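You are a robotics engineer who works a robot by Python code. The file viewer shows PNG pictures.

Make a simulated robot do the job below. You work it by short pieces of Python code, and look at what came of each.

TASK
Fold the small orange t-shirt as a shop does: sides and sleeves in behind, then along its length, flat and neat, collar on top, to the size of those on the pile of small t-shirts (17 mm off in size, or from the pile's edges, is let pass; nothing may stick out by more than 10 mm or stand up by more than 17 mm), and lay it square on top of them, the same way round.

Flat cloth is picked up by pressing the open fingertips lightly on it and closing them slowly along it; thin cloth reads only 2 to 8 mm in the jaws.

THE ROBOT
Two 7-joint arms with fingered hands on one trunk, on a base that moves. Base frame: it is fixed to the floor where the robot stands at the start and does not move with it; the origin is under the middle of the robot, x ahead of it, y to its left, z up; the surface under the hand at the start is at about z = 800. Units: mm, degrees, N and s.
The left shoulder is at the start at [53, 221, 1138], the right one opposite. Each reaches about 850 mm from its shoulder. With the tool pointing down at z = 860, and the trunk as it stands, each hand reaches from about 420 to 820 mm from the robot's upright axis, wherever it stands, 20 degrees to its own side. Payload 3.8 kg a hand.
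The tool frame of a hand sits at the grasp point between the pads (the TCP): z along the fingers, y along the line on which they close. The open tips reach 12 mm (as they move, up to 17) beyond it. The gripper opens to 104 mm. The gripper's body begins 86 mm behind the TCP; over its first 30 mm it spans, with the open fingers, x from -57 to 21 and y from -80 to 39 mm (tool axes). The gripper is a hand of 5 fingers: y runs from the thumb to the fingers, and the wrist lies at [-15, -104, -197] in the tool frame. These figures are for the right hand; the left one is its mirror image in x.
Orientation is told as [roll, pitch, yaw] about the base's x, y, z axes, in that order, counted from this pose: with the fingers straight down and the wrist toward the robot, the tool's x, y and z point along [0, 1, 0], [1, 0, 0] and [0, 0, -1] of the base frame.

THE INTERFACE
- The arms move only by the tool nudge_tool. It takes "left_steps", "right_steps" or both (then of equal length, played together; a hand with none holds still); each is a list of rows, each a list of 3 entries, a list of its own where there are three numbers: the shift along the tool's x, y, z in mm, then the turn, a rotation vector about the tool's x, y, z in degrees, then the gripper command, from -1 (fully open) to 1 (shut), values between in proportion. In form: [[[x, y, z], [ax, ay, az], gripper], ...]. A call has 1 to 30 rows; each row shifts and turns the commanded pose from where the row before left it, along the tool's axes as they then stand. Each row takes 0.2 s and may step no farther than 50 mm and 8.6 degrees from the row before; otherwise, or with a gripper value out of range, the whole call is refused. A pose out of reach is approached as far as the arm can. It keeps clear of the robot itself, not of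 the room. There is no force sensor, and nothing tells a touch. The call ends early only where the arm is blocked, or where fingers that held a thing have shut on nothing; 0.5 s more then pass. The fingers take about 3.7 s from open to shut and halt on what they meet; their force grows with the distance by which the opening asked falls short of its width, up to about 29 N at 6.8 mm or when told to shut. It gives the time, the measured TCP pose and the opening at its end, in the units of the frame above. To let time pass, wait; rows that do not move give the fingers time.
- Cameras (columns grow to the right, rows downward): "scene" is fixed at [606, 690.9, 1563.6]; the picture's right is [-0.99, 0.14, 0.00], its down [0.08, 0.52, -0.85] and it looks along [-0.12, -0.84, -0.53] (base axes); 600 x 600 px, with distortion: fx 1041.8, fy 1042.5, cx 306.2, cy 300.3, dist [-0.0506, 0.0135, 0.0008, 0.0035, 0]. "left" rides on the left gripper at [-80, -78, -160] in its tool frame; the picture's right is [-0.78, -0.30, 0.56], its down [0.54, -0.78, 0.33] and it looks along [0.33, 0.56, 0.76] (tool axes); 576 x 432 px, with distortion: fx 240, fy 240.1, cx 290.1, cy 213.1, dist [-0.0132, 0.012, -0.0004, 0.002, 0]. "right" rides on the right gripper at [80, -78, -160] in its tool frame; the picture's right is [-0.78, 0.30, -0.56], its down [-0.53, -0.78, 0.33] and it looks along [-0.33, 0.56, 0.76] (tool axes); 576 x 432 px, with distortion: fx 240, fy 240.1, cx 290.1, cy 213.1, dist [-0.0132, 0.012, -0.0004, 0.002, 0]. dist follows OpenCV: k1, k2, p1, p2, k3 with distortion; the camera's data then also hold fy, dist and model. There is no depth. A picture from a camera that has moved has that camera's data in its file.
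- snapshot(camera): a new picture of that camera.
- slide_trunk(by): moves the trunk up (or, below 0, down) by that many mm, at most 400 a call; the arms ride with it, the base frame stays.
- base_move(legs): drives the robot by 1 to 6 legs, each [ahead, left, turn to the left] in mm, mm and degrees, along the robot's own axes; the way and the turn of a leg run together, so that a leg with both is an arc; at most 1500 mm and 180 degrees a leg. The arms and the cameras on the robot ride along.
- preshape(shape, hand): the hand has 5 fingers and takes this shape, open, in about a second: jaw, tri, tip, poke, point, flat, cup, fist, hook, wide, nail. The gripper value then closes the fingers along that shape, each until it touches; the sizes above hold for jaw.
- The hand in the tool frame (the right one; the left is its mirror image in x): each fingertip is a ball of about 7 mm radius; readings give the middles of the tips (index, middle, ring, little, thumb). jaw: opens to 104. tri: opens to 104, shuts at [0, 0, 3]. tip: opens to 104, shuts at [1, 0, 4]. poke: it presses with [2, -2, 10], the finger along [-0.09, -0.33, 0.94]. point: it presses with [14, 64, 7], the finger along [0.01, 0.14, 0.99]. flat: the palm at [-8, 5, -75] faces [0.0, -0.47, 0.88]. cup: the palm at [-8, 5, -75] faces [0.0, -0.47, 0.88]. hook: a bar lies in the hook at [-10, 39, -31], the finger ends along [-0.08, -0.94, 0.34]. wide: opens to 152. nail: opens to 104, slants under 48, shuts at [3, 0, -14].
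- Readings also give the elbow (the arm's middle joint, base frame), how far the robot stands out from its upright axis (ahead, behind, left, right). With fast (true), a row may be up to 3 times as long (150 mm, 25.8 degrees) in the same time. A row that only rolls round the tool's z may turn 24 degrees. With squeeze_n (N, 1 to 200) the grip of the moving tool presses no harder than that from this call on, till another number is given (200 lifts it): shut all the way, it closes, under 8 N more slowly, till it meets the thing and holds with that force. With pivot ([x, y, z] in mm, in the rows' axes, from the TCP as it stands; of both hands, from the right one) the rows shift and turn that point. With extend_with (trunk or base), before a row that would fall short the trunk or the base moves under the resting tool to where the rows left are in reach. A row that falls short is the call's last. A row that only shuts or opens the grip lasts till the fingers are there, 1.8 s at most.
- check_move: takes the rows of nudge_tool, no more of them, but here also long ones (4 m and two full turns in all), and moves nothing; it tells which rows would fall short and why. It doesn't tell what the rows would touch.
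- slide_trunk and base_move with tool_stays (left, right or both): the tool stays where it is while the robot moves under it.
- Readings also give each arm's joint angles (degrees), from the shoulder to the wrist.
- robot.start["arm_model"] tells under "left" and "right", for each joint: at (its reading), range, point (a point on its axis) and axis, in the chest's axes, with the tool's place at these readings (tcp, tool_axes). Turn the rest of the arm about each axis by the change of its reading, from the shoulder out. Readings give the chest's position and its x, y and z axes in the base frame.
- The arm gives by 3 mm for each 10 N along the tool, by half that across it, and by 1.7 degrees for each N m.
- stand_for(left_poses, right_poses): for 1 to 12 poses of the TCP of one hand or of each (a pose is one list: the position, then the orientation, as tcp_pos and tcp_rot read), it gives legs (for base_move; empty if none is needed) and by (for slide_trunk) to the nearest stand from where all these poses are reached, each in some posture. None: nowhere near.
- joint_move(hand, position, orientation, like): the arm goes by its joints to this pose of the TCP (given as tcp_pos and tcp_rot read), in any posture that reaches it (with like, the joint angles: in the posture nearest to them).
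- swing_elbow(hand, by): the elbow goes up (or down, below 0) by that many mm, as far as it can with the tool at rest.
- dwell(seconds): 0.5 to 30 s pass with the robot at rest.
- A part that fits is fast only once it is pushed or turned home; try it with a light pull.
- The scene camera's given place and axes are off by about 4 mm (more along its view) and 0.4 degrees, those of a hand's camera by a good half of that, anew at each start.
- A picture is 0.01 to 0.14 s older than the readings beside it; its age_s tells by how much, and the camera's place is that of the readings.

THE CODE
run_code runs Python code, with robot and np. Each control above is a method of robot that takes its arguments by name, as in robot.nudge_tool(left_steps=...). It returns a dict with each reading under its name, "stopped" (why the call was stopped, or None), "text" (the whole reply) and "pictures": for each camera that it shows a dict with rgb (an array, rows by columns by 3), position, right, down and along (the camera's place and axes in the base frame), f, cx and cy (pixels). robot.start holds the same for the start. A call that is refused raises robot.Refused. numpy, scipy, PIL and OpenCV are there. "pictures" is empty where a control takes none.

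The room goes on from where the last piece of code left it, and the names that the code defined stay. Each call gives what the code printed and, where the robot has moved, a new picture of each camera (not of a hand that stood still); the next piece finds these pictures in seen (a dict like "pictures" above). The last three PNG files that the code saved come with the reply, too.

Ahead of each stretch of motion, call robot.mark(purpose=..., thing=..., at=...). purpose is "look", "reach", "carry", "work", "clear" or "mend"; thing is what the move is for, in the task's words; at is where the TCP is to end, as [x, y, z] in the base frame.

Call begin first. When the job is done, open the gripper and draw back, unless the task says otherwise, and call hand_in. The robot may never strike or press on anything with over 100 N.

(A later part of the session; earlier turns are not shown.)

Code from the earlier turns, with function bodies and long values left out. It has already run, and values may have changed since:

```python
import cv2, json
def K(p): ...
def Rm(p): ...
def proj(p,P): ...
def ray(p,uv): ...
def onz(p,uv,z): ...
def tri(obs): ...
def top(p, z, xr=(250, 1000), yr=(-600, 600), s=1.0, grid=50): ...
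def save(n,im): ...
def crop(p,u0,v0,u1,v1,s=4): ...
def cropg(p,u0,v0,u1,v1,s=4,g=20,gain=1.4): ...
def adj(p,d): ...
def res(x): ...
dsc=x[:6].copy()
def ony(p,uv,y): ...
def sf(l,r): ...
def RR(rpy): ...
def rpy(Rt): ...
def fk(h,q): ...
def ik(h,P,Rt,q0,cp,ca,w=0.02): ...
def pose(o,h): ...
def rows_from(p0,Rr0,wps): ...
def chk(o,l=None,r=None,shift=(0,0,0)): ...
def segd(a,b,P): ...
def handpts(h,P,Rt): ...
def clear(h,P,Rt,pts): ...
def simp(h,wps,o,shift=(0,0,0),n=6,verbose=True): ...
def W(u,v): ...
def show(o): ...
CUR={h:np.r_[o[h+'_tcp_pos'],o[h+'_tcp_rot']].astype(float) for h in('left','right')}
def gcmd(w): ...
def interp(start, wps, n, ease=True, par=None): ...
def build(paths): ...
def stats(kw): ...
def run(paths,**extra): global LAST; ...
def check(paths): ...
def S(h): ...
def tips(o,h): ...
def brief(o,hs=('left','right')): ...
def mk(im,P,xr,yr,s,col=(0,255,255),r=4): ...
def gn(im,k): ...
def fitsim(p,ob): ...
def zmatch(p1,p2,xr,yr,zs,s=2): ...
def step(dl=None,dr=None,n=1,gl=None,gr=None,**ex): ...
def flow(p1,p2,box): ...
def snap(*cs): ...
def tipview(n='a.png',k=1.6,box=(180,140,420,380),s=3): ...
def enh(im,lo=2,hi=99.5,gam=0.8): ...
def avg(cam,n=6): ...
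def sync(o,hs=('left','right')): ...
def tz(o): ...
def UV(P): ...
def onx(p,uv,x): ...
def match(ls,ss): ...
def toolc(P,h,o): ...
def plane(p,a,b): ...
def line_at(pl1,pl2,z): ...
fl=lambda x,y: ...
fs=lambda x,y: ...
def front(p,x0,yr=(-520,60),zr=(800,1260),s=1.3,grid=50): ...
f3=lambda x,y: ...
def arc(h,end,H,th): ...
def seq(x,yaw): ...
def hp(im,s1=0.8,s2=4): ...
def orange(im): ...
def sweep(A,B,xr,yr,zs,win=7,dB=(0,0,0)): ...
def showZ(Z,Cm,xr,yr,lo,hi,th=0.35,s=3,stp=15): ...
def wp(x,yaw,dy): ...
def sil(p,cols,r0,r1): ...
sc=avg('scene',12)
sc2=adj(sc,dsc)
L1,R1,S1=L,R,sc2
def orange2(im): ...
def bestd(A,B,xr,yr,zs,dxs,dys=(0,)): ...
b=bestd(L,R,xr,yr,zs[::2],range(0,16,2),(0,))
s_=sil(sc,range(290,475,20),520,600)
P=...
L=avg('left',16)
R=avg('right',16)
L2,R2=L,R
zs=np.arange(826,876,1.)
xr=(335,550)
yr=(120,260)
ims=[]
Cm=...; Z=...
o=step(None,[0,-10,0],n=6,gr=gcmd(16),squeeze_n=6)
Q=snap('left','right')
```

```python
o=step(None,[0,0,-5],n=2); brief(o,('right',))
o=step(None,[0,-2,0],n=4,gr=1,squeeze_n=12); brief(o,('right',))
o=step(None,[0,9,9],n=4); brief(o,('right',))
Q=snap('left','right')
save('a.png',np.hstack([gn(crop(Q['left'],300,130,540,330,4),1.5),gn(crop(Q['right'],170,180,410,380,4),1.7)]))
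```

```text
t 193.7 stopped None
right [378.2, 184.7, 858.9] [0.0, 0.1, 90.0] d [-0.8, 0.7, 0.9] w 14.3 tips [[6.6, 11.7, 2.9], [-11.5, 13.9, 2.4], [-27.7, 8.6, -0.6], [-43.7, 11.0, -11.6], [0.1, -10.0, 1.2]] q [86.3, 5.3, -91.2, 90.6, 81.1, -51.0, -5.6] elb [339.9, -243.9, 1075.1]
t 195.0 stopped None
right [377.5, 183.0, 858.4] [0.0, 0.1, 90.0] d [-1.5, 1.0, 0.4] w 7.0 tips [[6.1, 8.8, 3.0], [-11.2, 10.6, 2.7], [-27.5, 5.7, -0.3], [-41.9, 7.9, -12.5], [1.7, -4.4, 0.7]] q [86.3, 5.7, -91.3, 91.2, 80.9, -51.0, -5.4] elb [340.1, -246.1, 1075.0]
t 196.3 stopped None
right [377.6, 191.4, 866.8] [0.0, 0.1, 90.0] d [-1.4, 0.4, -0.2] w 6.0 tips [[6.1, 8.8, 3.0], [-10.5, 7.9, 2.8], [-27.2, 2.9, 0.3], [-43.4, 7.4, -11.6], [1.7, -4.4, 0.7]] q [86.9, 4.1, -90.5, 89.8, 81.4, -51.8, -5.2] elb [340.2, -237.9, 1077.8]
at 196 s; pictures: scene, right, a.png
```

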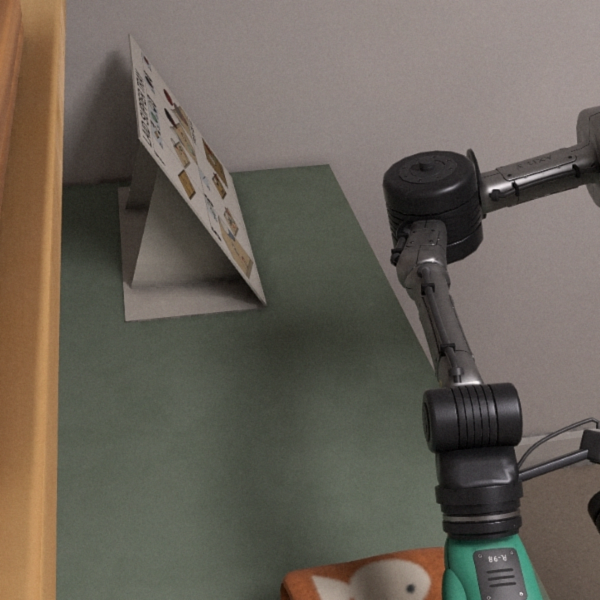

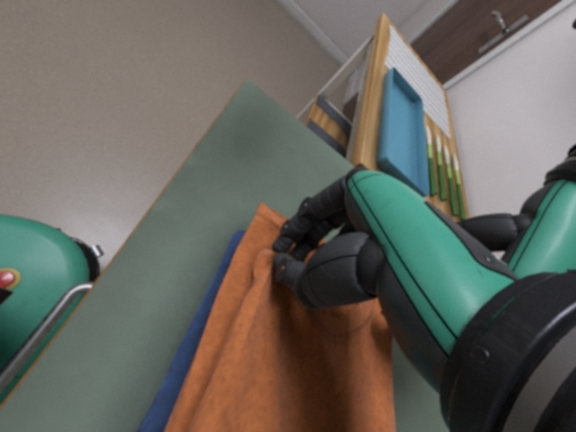

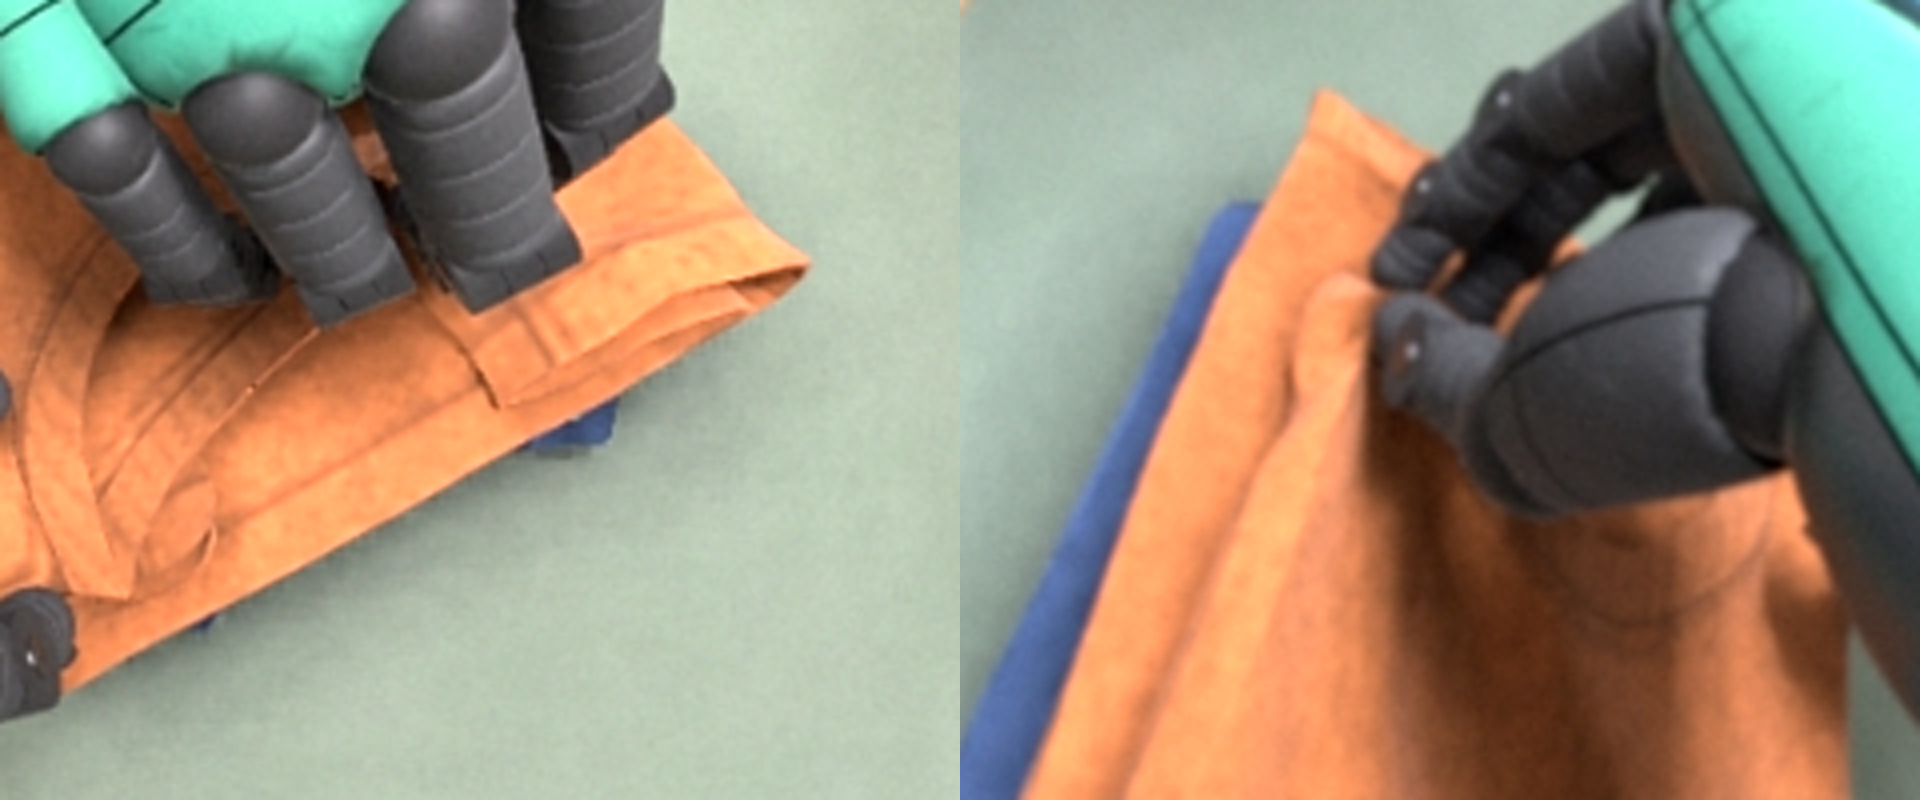

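```python
o=step(None,[-1,14,2],n=4); brief(o,('right',))
L=avg('left',6); R=avg('right',6); sc=avg('scene',4); sc2=adj(sc,dsc)
xr=(335,550); yr=(100,270)
save('a.png',np.hstack([gn(top(R,856,xr,yr,4,25),1.6),gn(top(L,856,xr,yr,4,25),1.5)]))
s_=sil(sc,range(290,450,20),520,600); print(np.round(onz(sc2,s_,850),1)[:,:2].tolist())
save('b.png',gn(crop(sc,270,520,510,600,5),1.4))
```

```text
t 197.5 stopped None
right [376.6, 205.4, 868.8] [0.0, 0.1, 90.0] d [-1.4, 0.4, -0.2] w 6.0 tips [[6.1, 8.8, 3.0], [-10.5, 7.9, 2.8], [-27.2, 2.9, 0.3], [-43.4, 7.4, -11.6], [1.7, -4.4, 0.7]] q [86.9, 1.4, -90.2, 87.3, 81.4, -52.2, -5.1] elb [340.0, -224.0, 1079.1]
[[524.6, 19.5], [505.7, 17.3], [487.4, 18.8], [469.0, 20.2], [450.3, 20.5], [431.5, 20.8], [412.4, 19.9], [393.4, 20.2]]
at 198 s; pictures: scene, right, a.png, b.png
```

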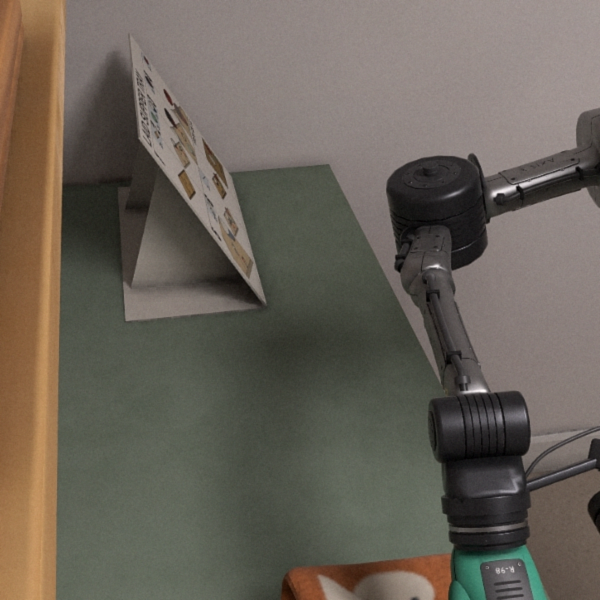

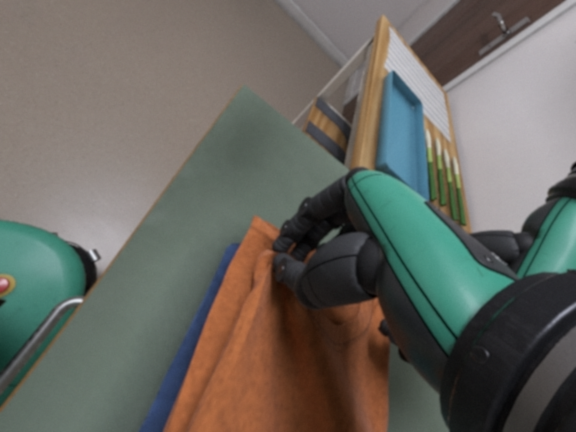

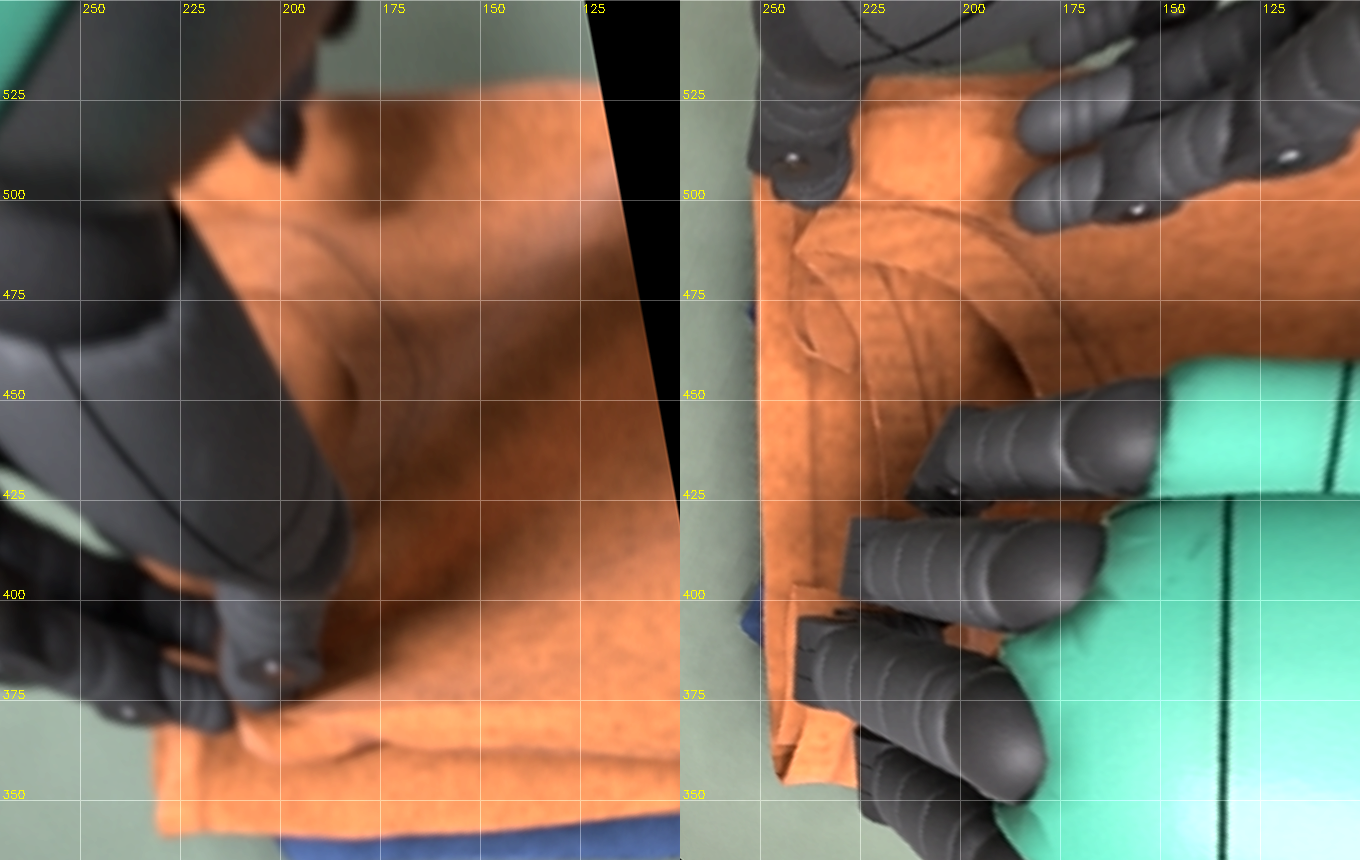

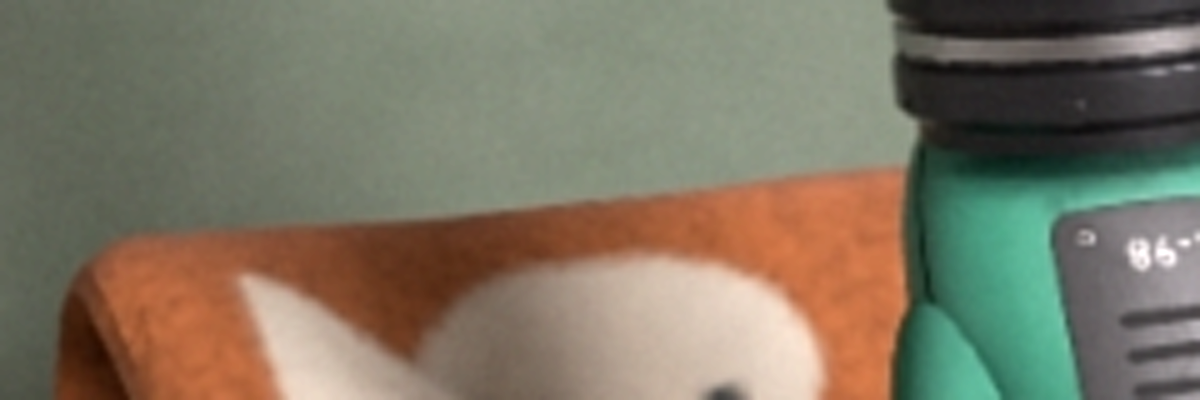

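```python
o=step(None,[-12,7,-1],n=4); brief(o,('right',))
L=avg('left',6); R=avg('right',6); sc=avg('scene',4); sc2=adj(sc,dsc)
xr=(325,550); yr=(100,270)
save('a.png',np.hstack([gn(top(R,856,xr,yr,4,25),1.6),gn(top(L,856,xr,yr,4,25),1.5)]))
s_=sil(sc,range(290,450,20),520,600); print(np.round(onz(sc2,s_,850),1)[:,:2].tolist())
save('b.png',np.hstack([gn(crop(sc,270,500,470,600,4),1.4),gn(crop(L,230,100,330,200,4),1.5)]))
```

```text
t 198.7 stopped None
right [364.9, 212.1, 868.0] [0.0, 0.1, 90.0] d [-1.1, 0.1, 0.0] w 6.0 tips [[6.1, 8.8, 3.0], [-10.5, 7.9, 2.8], [-27.2, 2.9, 0.3], [-43.4, 7.4, -11.6], [1.7, -4.4, 0.7]] q [86.8, 0.4, -90.7, 88.2, 79.7, -52.0, -2.6] elb [338.9, -218.9, 1077.8]
[[525.2, 24.3], [505.6, 16.1], [487.6, 20.0], [469.4, 22.7], [451.3, 25.4], [432.6, 25.7], [414.1, 27.2], [394.7, 25.1]]
at 199 s; pictures: scene, right, a.png, b.png
```

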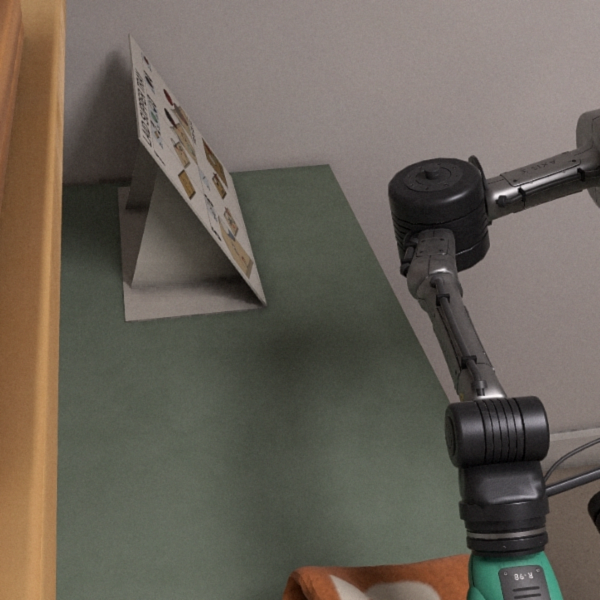

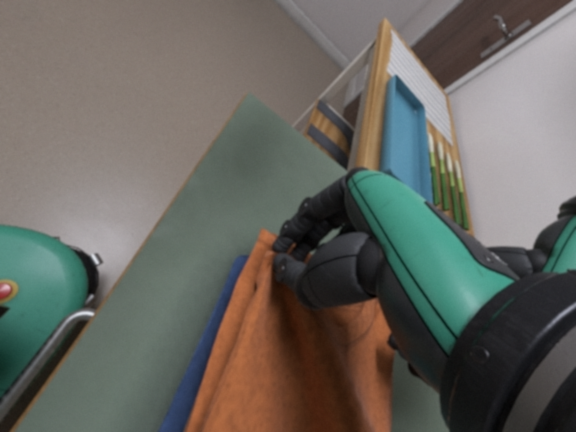

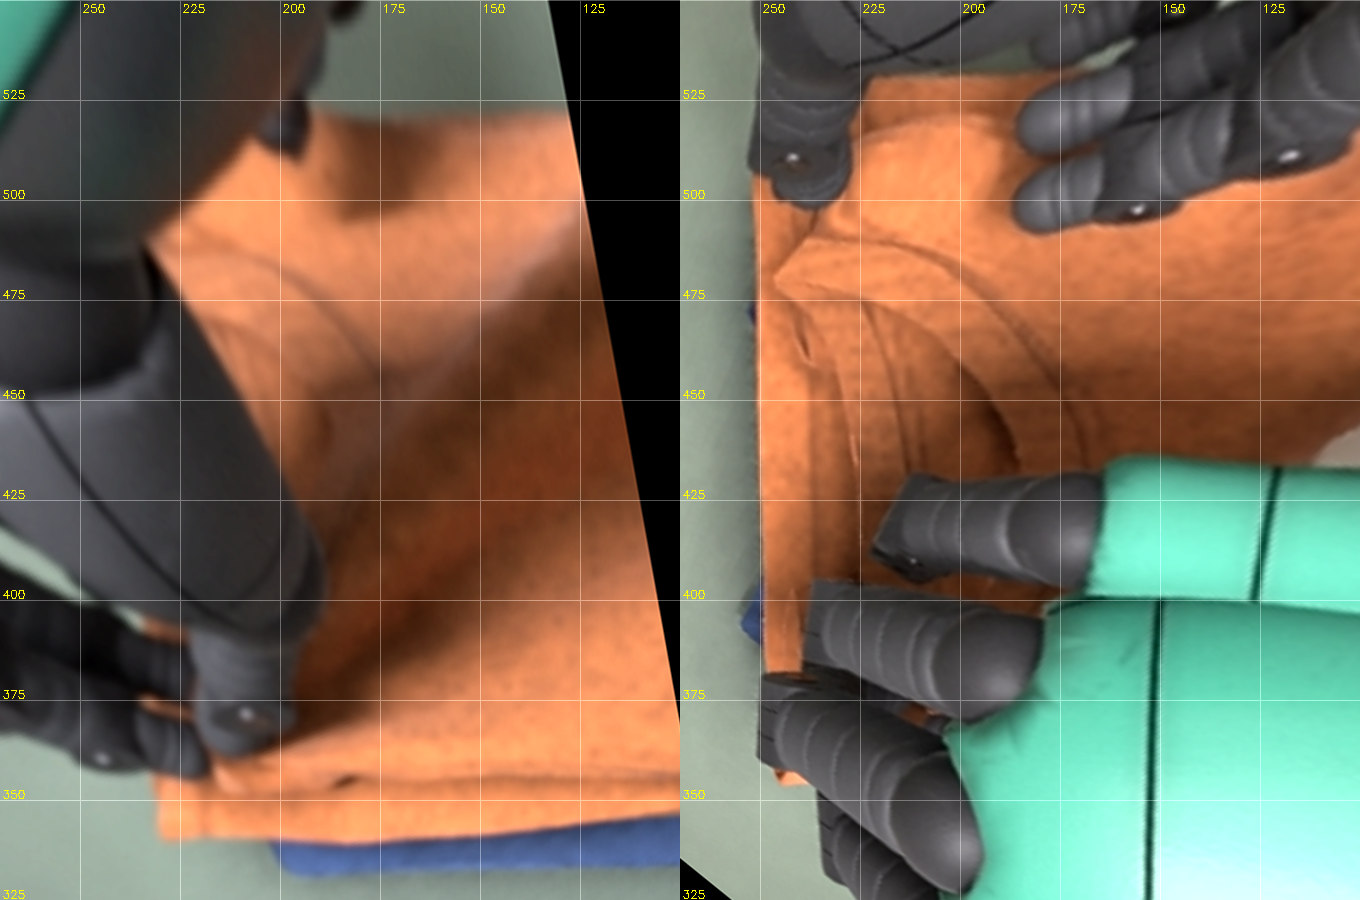

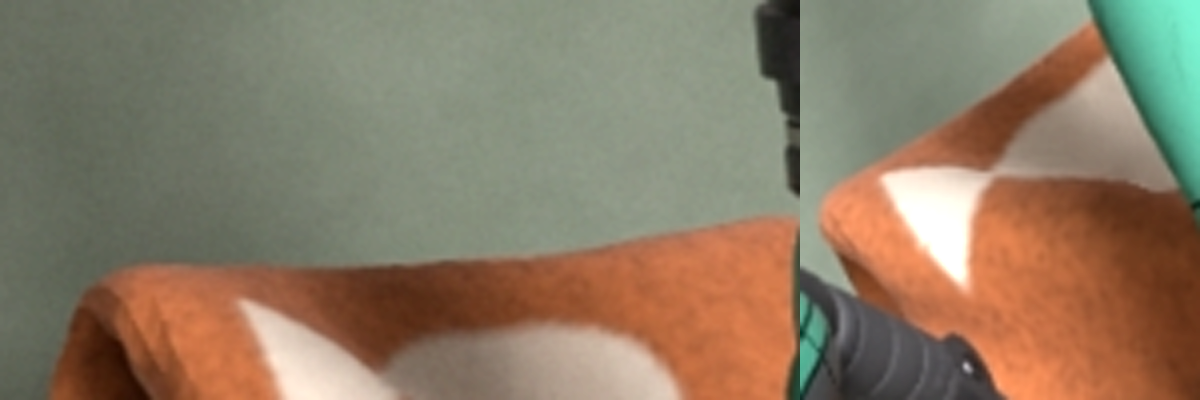

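```python
o=step(None,[4,0,-3],n=2)
robot.mark(purpose='clear',thing='folded orange t-shirt on the pile',at=[360,225,930])
o=step(None,[0,13,0],n=7,gr=gcmd(34),squeeze_n=6)
b=CUR['right']
P={'right':interp(S('right'),[[b[0],b[1]+14,866,0,0,90,gcmd(34)],[b[0],b[1]+22,885,0,0,90,gcmd(34)],[b[0]-14,b[1]+10,935,0,0,90,gcmd(34)]],8)}
o=run(P); brief(o,('right',))
L=avg('left',12); R=avg('right',12); sc=avg('scene',8); sc2=adj(sc,dsc)
xr=(325,555); yr=(0,270)
save('a.png',np.hstack([gn(top(R,856,xr,yr,3,25),1.6),gn(top(L,856,xr,yr,3,25),1.5)]))
s_=sil(sc,range(290,480,20),520,600); print(np.round(onz(sc2,s_,850),1)[:,:2].tolist())
save('b.png',np.hstack([gn(crop(sc,270,480,500,600,4),1.4),gn(crop(L,230,100,400,220,4),1.5)]))
```

```text
t 203.4 stopped None
right [354.8, 234.8, 935.0] [-0.1, 0.0, 89.9] d [-1.2, -0.2, 0.0] w 31.8 tips [[6.0, 23.6, 4.2], [-11.2, 23.8, 3.9], [-27.0, 25.3, 0.4], [-42.7, 26.6, -11.2], [0.3, -25.4, 2.9]] q [93.8, -3.9, -86.3, 86.9, 84.3, -56.7, 0.7] elb [342.0, -197.0, 1113.9]
[[524.9, 21.9], [505.9, 18.5], [487.8, 21.2], [469.4, 22.7], [451.0, 24.2], [432.6, 25.7], [413.8, 26.0], [394.7, 25.1], [375.1, 23.0], [356.7, 25.8]]
at 203 s; pictures: scene, right, a.png, b.png
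```

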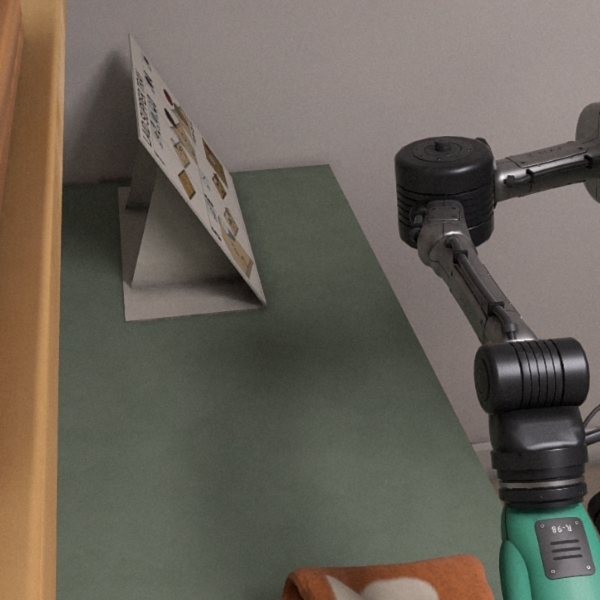

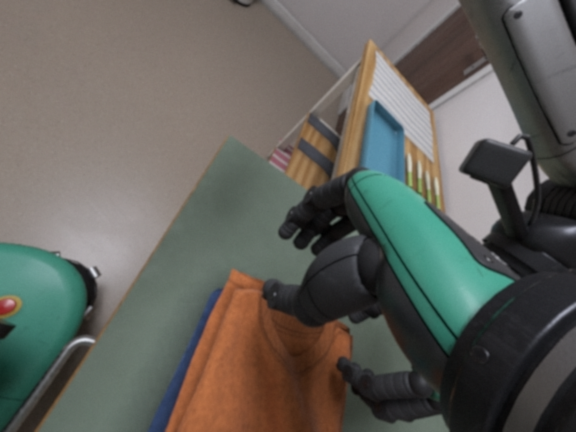

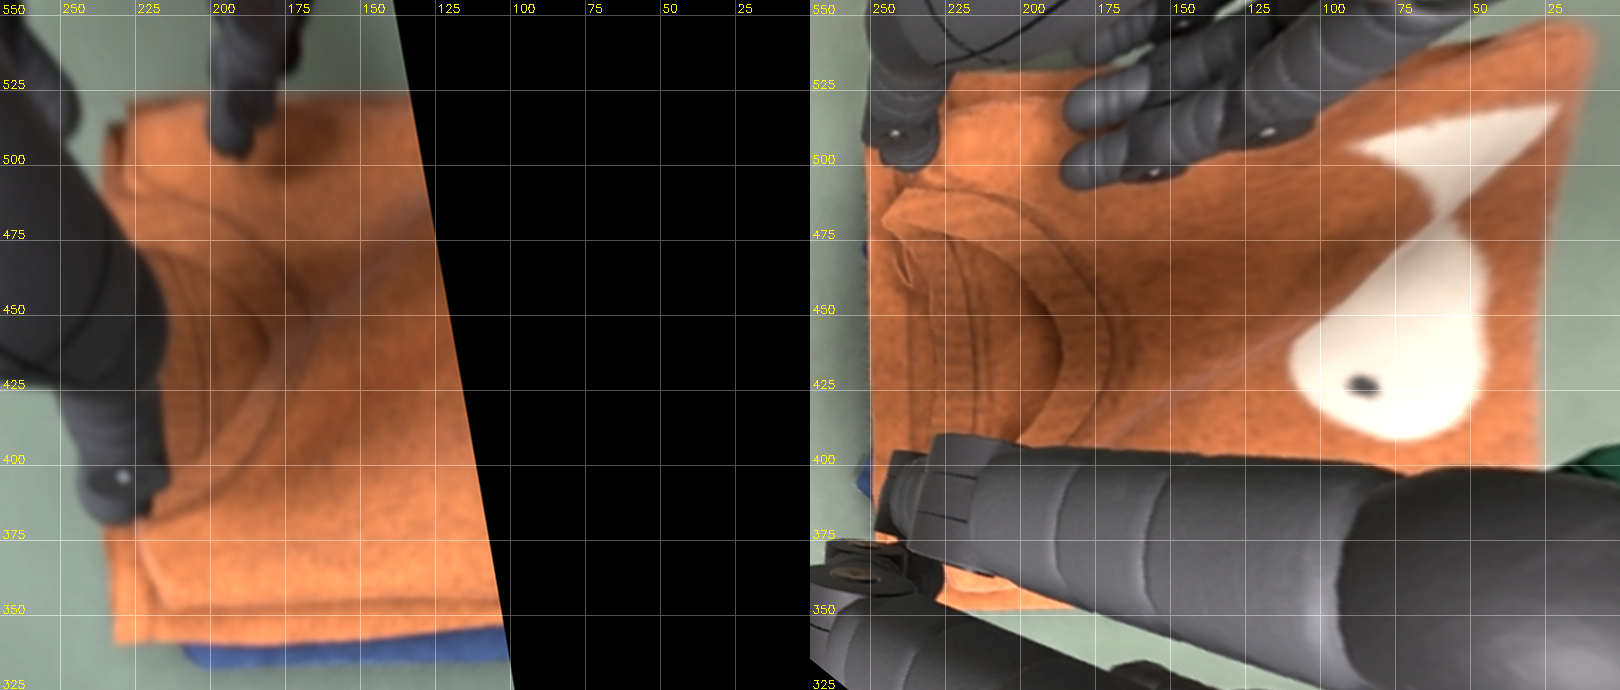

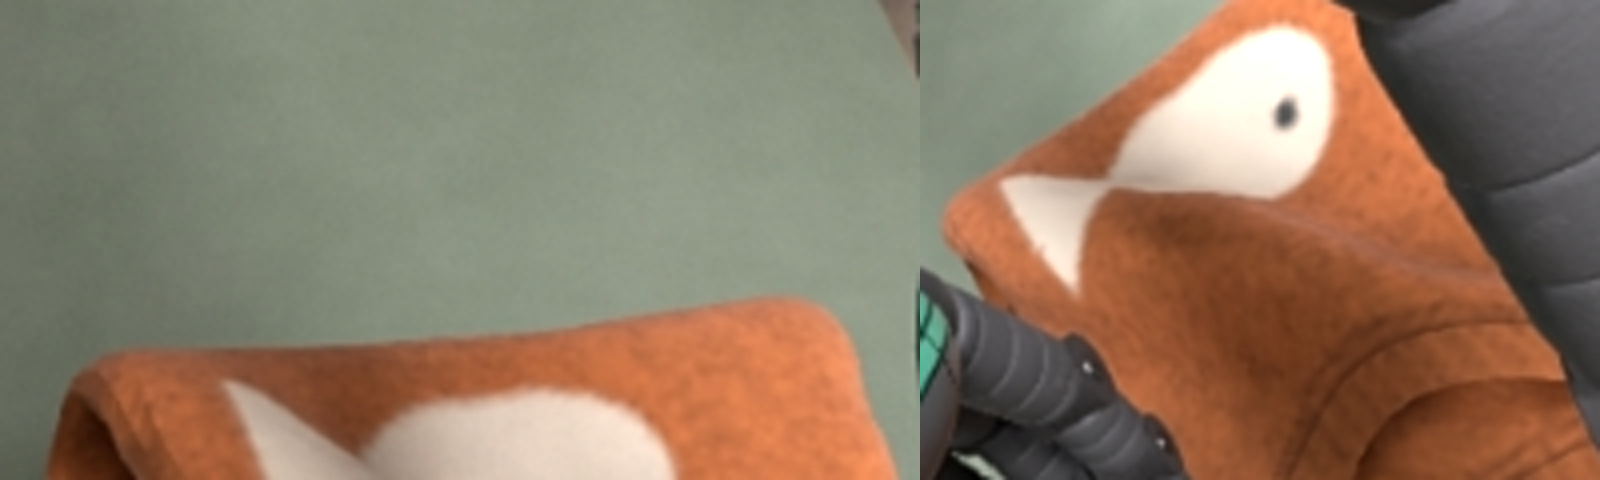

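```python
L=avg('left',24); R=avg('right',24); sc=avg('scene',16); sc2=adj(sc,dsc); L3,R3,S3=L,R,sc2
def green(im):
    f=im.astype(np.float32); return ((f[...,1]>1.08*f[...,0])&(f[...,1]>1.03*f[...,2])&(f[...,1]<1.45*f[...,0])&(f[...,1]>50)).astype(np.float32)
def taboff(A,B,xr,yr,z=798,rng=22):
    a=top(A,z,xr,yr,1,0); b=top(B,z,xr,yr,1,0)
    ma=cv2.erode(green(a),np.ones((15,15))); mb=cv2.erode(green(b),np.ones((15,15)))
    ha=np.clip(hp(a,1.5,6),-.02,.02)*ma; hb=np.clip(hp(b,1.5,6),-.02,.02)*mb
    res=[]
    for dr in range(-rng,rng+1):
        for dc in range(-rng,rng+1):
            h2=np.roll(hb,(dr,dc),(0,1)); m=ma*np.roll(mb,(dr,dc),(0,1))
            if m.sum()>500: res.append(((ha*h2).sum()/np.sqrt((ha*ha*m).sum()*(h2*h2*m).sum()+1e-12),-dr,-dc,int(m.sum())))
    return [tuple(np.round(r,2)) for r in sorted(res)[::-1][:3]]
print('R->L',taboff(L,R,(330,560),(270,420)))
print('L->scene',taboff(sc2,L,(400,640),(-330,-60)))
print(tri([(sc2,(325.5,575)),(L,(250,144.5))]))
xr=(335,555); yr=(5,90); zs=np.arange(850,895,1.)
b=bestd(sc2,L,xr,yr,zs[::2],range(-12,2,1)); print(b)
```

```text
R->L []
L->scene []
(array([500.31509066,  68.00172309, 889.77768148]), [array([-0.5,  1.3]), array([-0.2, -1. ])])
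[(0.659, -7, 0), (0.655, -6, 0), (0.639, -8, 0), (0.618, -5, 0)]
at 203 s; pictures: none, as the robot has not moved
```

```python
xr=(335,555); yr=(5,100); zs=np.arange(845,905,1.)
Z,Cm=sweep(sc2,L,xr,yr,zs,win=5,dB=(-6.5,0,0))
save('a.png',np.hstack([showZ(Z,Cm,xr,yr,840,900,0.45,4,10),gn(top(sc2,880,xr,yr,4,25),1.4),gn(top(L,880,xr,yr,4,25),1.4)]))
xr=(335,555); yr=(90,260); zs=np.arange(840,900,1.)
b=bestd(L,R,xr,yr,zs[::2],range(0,14,2),(8,12)); print(b)
Z,Cm=sweep(L,R,xr,yr,zs,win=5,dB=(b[0][1],b[0][2],0))
save('b.png',np.hstack([showZ(Z,Cm,xr,yr,840,900,0.45,4,10),gn(top(L,865,xr,yr,4,25),1.4)]))
save('c.png',np.hstack([gn(L['rgb'],1.3),gn(R['rgb'],1.4)]))
```

```text
[(0.51, 8, 12), (0.509, 6, 8), (0.505, 4, 8), (0.479, 10, 12)]
at 203 s; pictures: a.png, b.png, c.png
```

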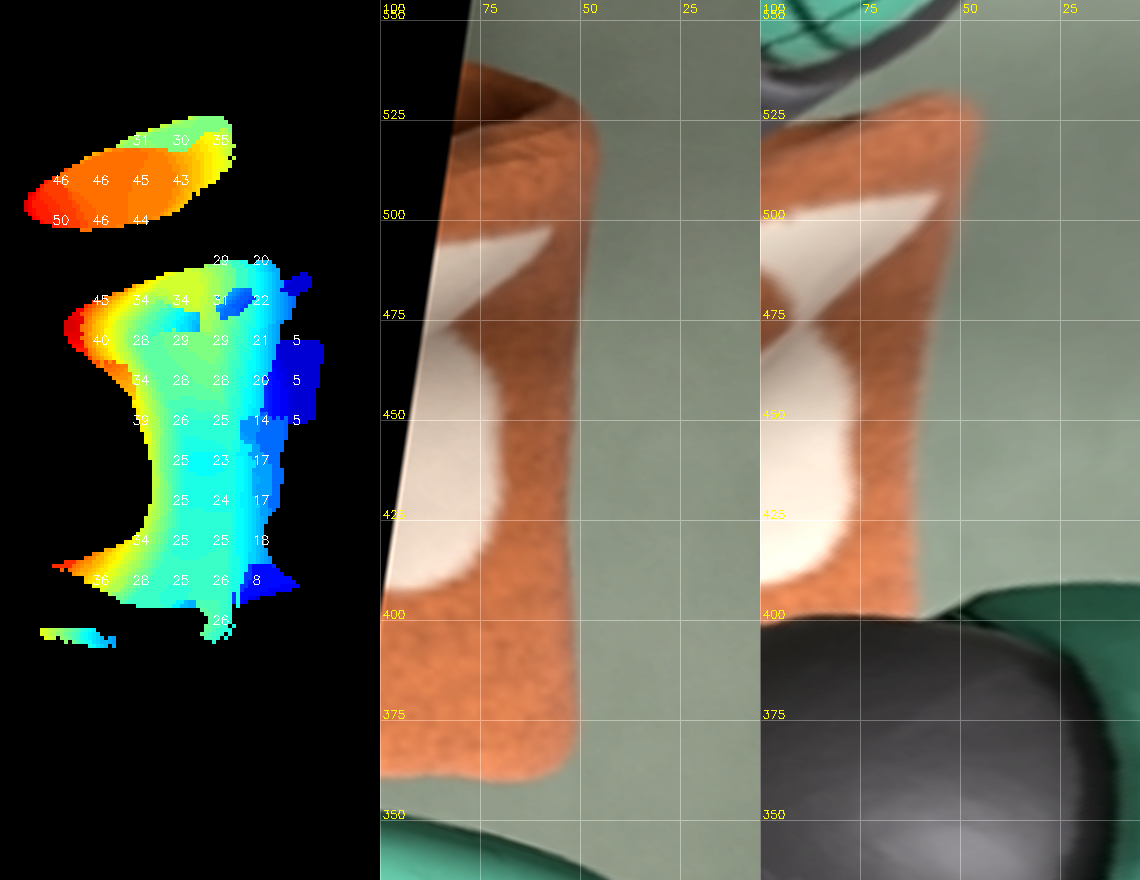

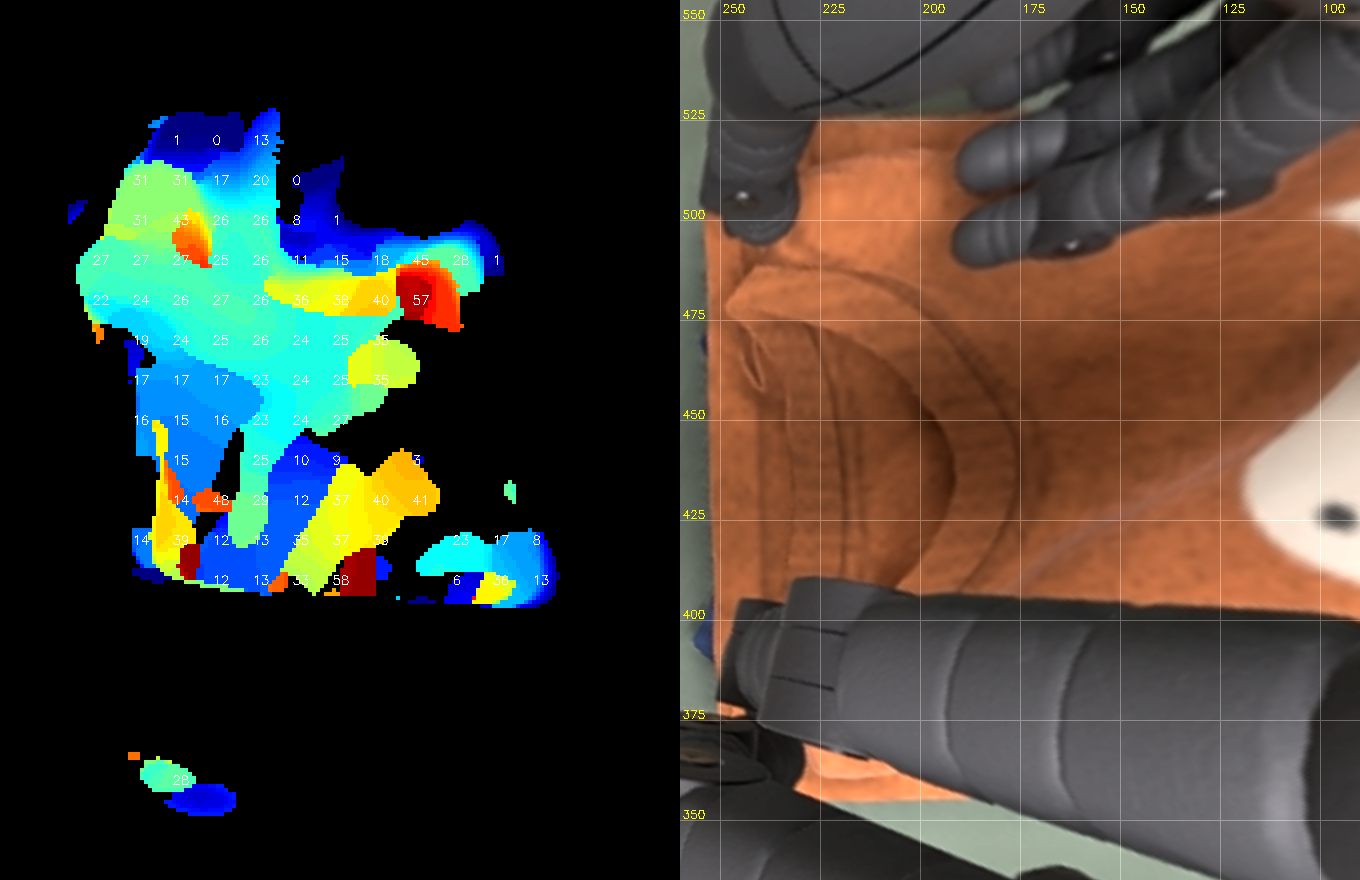

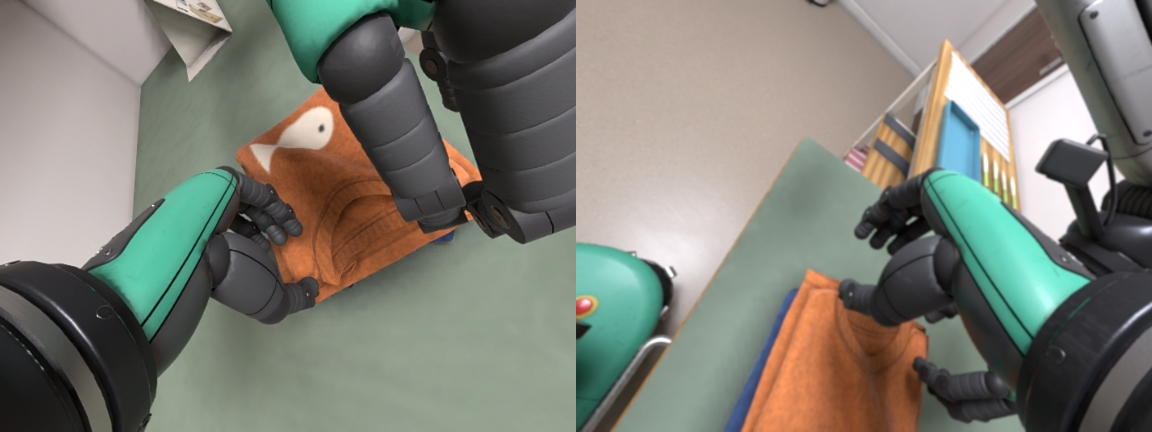

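```python
robot.mark(purpose='mend',thing='fold edge of the folded orange t-shirt',at=[378,45,905])
P={'right':interp(S('right'),[[370,110,945,0,0,90,gcmd(44)]],7)}
o=run(P); R4=avg('right',16)
P={'right':interp(S('right'),[[378,45,910,0,0,90,gcmd(54)]],5)}
o=run(P); brief(o,('right',)); R5=avg('right',16); L=avg('left',16); L4=L
xr=(325,555); yr=(-10,270)
save('a.png',np.hstack([gn(top(R4,850,xr,yr,3,25),1.6),gn(top(L,860,xr,yr,3,25),1.5)]))
save('b.png',np.hstack([gn(crop(R4,100,190,420,432,3),1.7),gn(crop(R5,130,130,450,372,3),1.7)]))
```

```text
t 206.5 stopped None
right [377.6, 45.2, 910.1] [0.1, 0.0, 90.0] d [-0.4, 0.2, 0.1] w 52.9 tips [[5.5, 34.0, 3.9], [-10.7, 34.4, 4.0], [-27.7, 33.4, -0.4], [-43.2, 37.1, -12.2], [-0.4, -35.4, 3.3]] q [88.0, 32.4, -84.7, 114.0, 88.3, -56.7, -10.9] elb [310.8, -378.1, 1093.0]
at 207 s; pictures: scene, right, a.png, b.png
```

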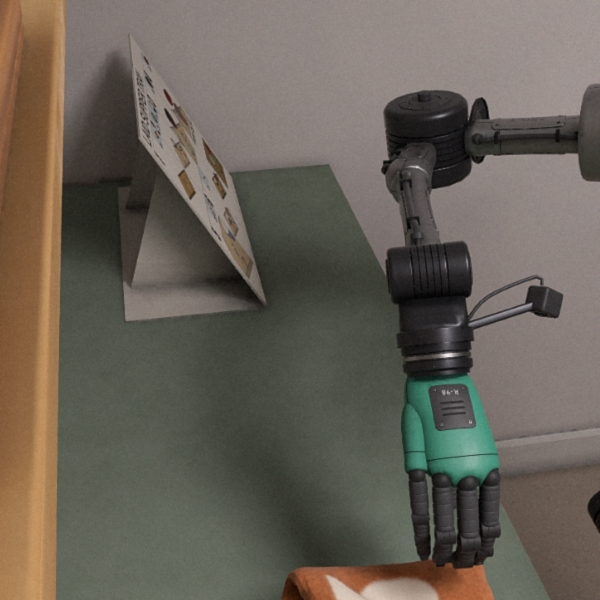

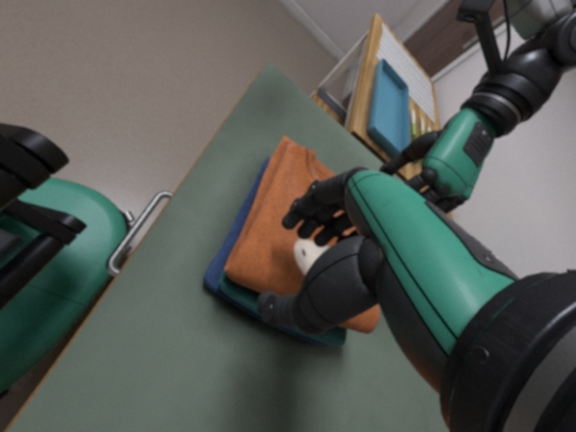

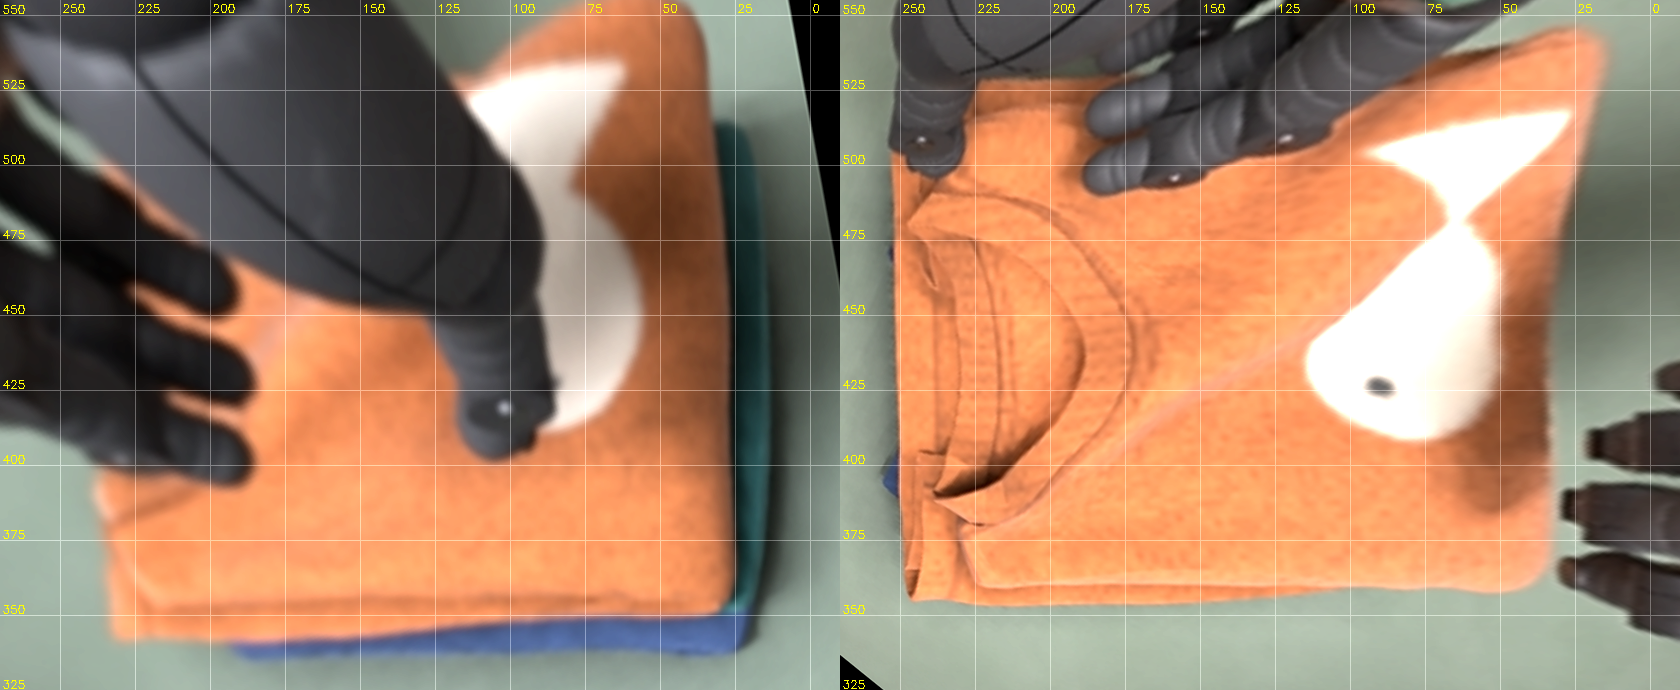

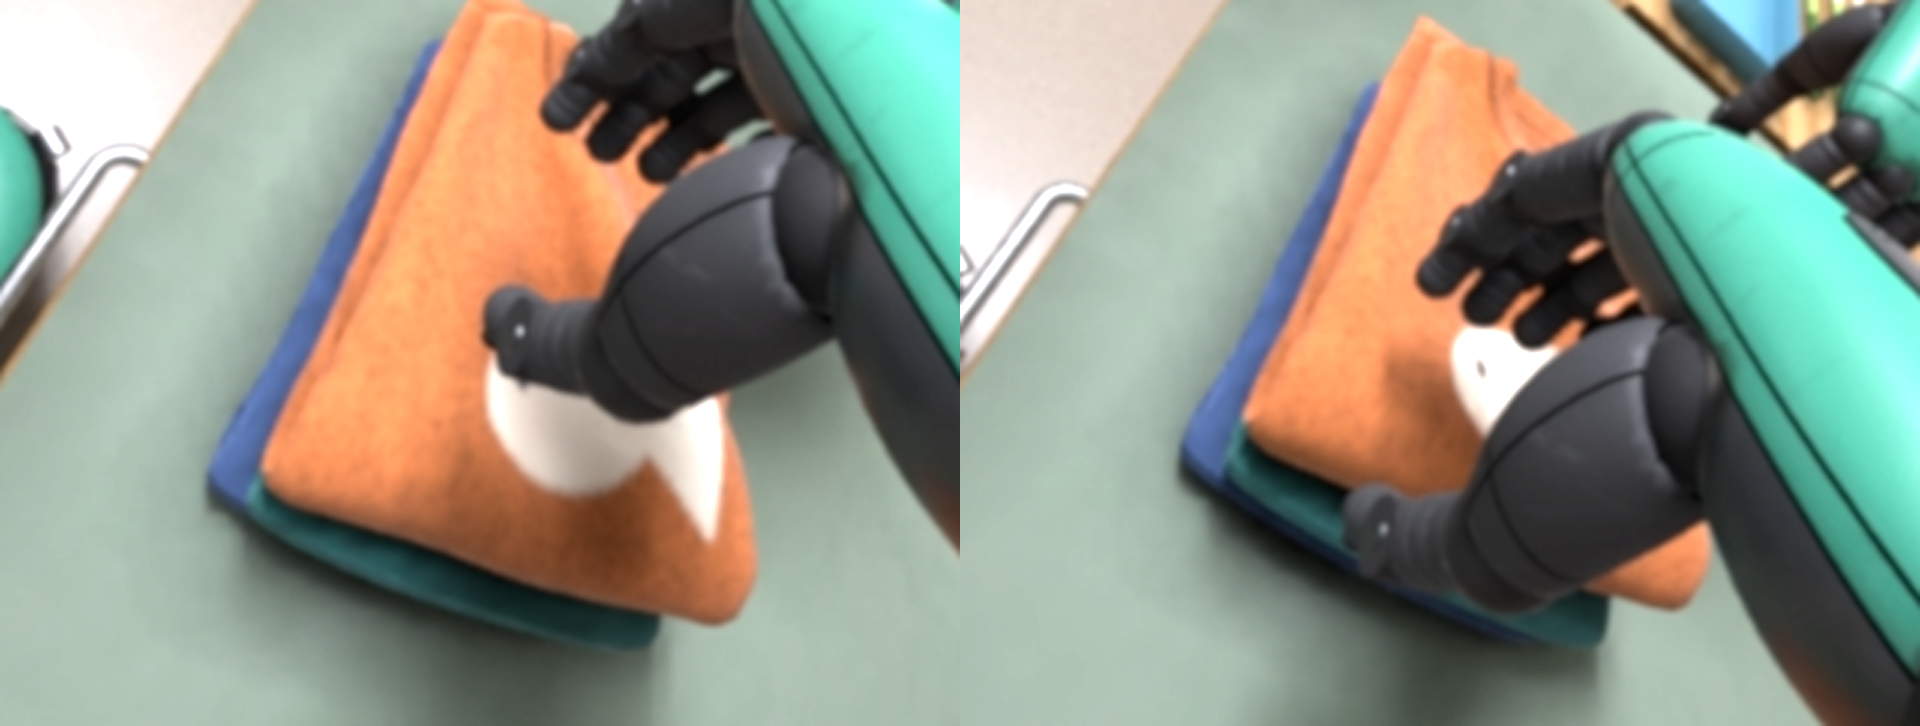

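```python
robot.mark(purpose='mend',thing='ridge in the folded orange t-shirt',at=[504,211,861])
P={'left':interp(S('left'),[[493,208,876,0,0.6,-90,gcmd(24)],[493,205,861,0,0.8,-90,gcmd(22)]],5)}
o=run(P); brief(o,('left',)); La=avg('left',4)
o=step([11,6,0],None,n=5); brief(o,('left',))
L=avg('left',6); sc=avg('scene',4); sc2=adj(sc,dsc)
xr=(335,560); yr=(0,270)
save('a.png',np.hstack([gn(top(La,860,xr,yr,3,25),1.4),gn(top(L,860,xr,yr,3,25),1.4)]))
s_=sil(sc,range(290,410,20),520,600); print(np.round(onz(sc2,s_,850),1)[:,:2].tolist())
save('b.png',gn(crop(sc,270,520,510,600,5),1.4))
```

```text
t 208.0 stopped None
left [493.5, 205.2, 861.4] [0.0, 0.9, -90.0] d [0.5, 0.2, 0.4] w 23.2 tips [[-6.0, 15.8, 3.0], [11.2, 16.6, 3.1], [26.5, 14.3, -0.2], [42.0, 15.6, -11.7], [0.1, -16.3, 2.2]] q [85.8, 62.4, -86.0, 91.8, 117.7, -67.1, -69.7] elb [210.8, 441.1, 1105.0]
t 209.8 stopped None
left [504.8, 211.2, 862.0] [0.1, 0.9, -90.0] d [0.8, 0.2, 1.0] w 17.8 tips [[-6.0, 14.8, 3.8], [10.1, 15.5, 4.2], [26.5, 10.3, 0.6], [42.5, 12.9, -11.9], [0.0, -17.6, 3.9]] q [88.0, 61.1, -88.1, 88.5, 119.3, -67.8, -71.6] elb [218.0, 436.9, 1106.9]
[[525.1, 23.1], [505.9, 18.5], [487.8, 21.2], [469.4, 22.7], [451.0, 24.2], [432.6, 25.7]]
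at 210 s; pictures: scene, left, a.png, b.png
```

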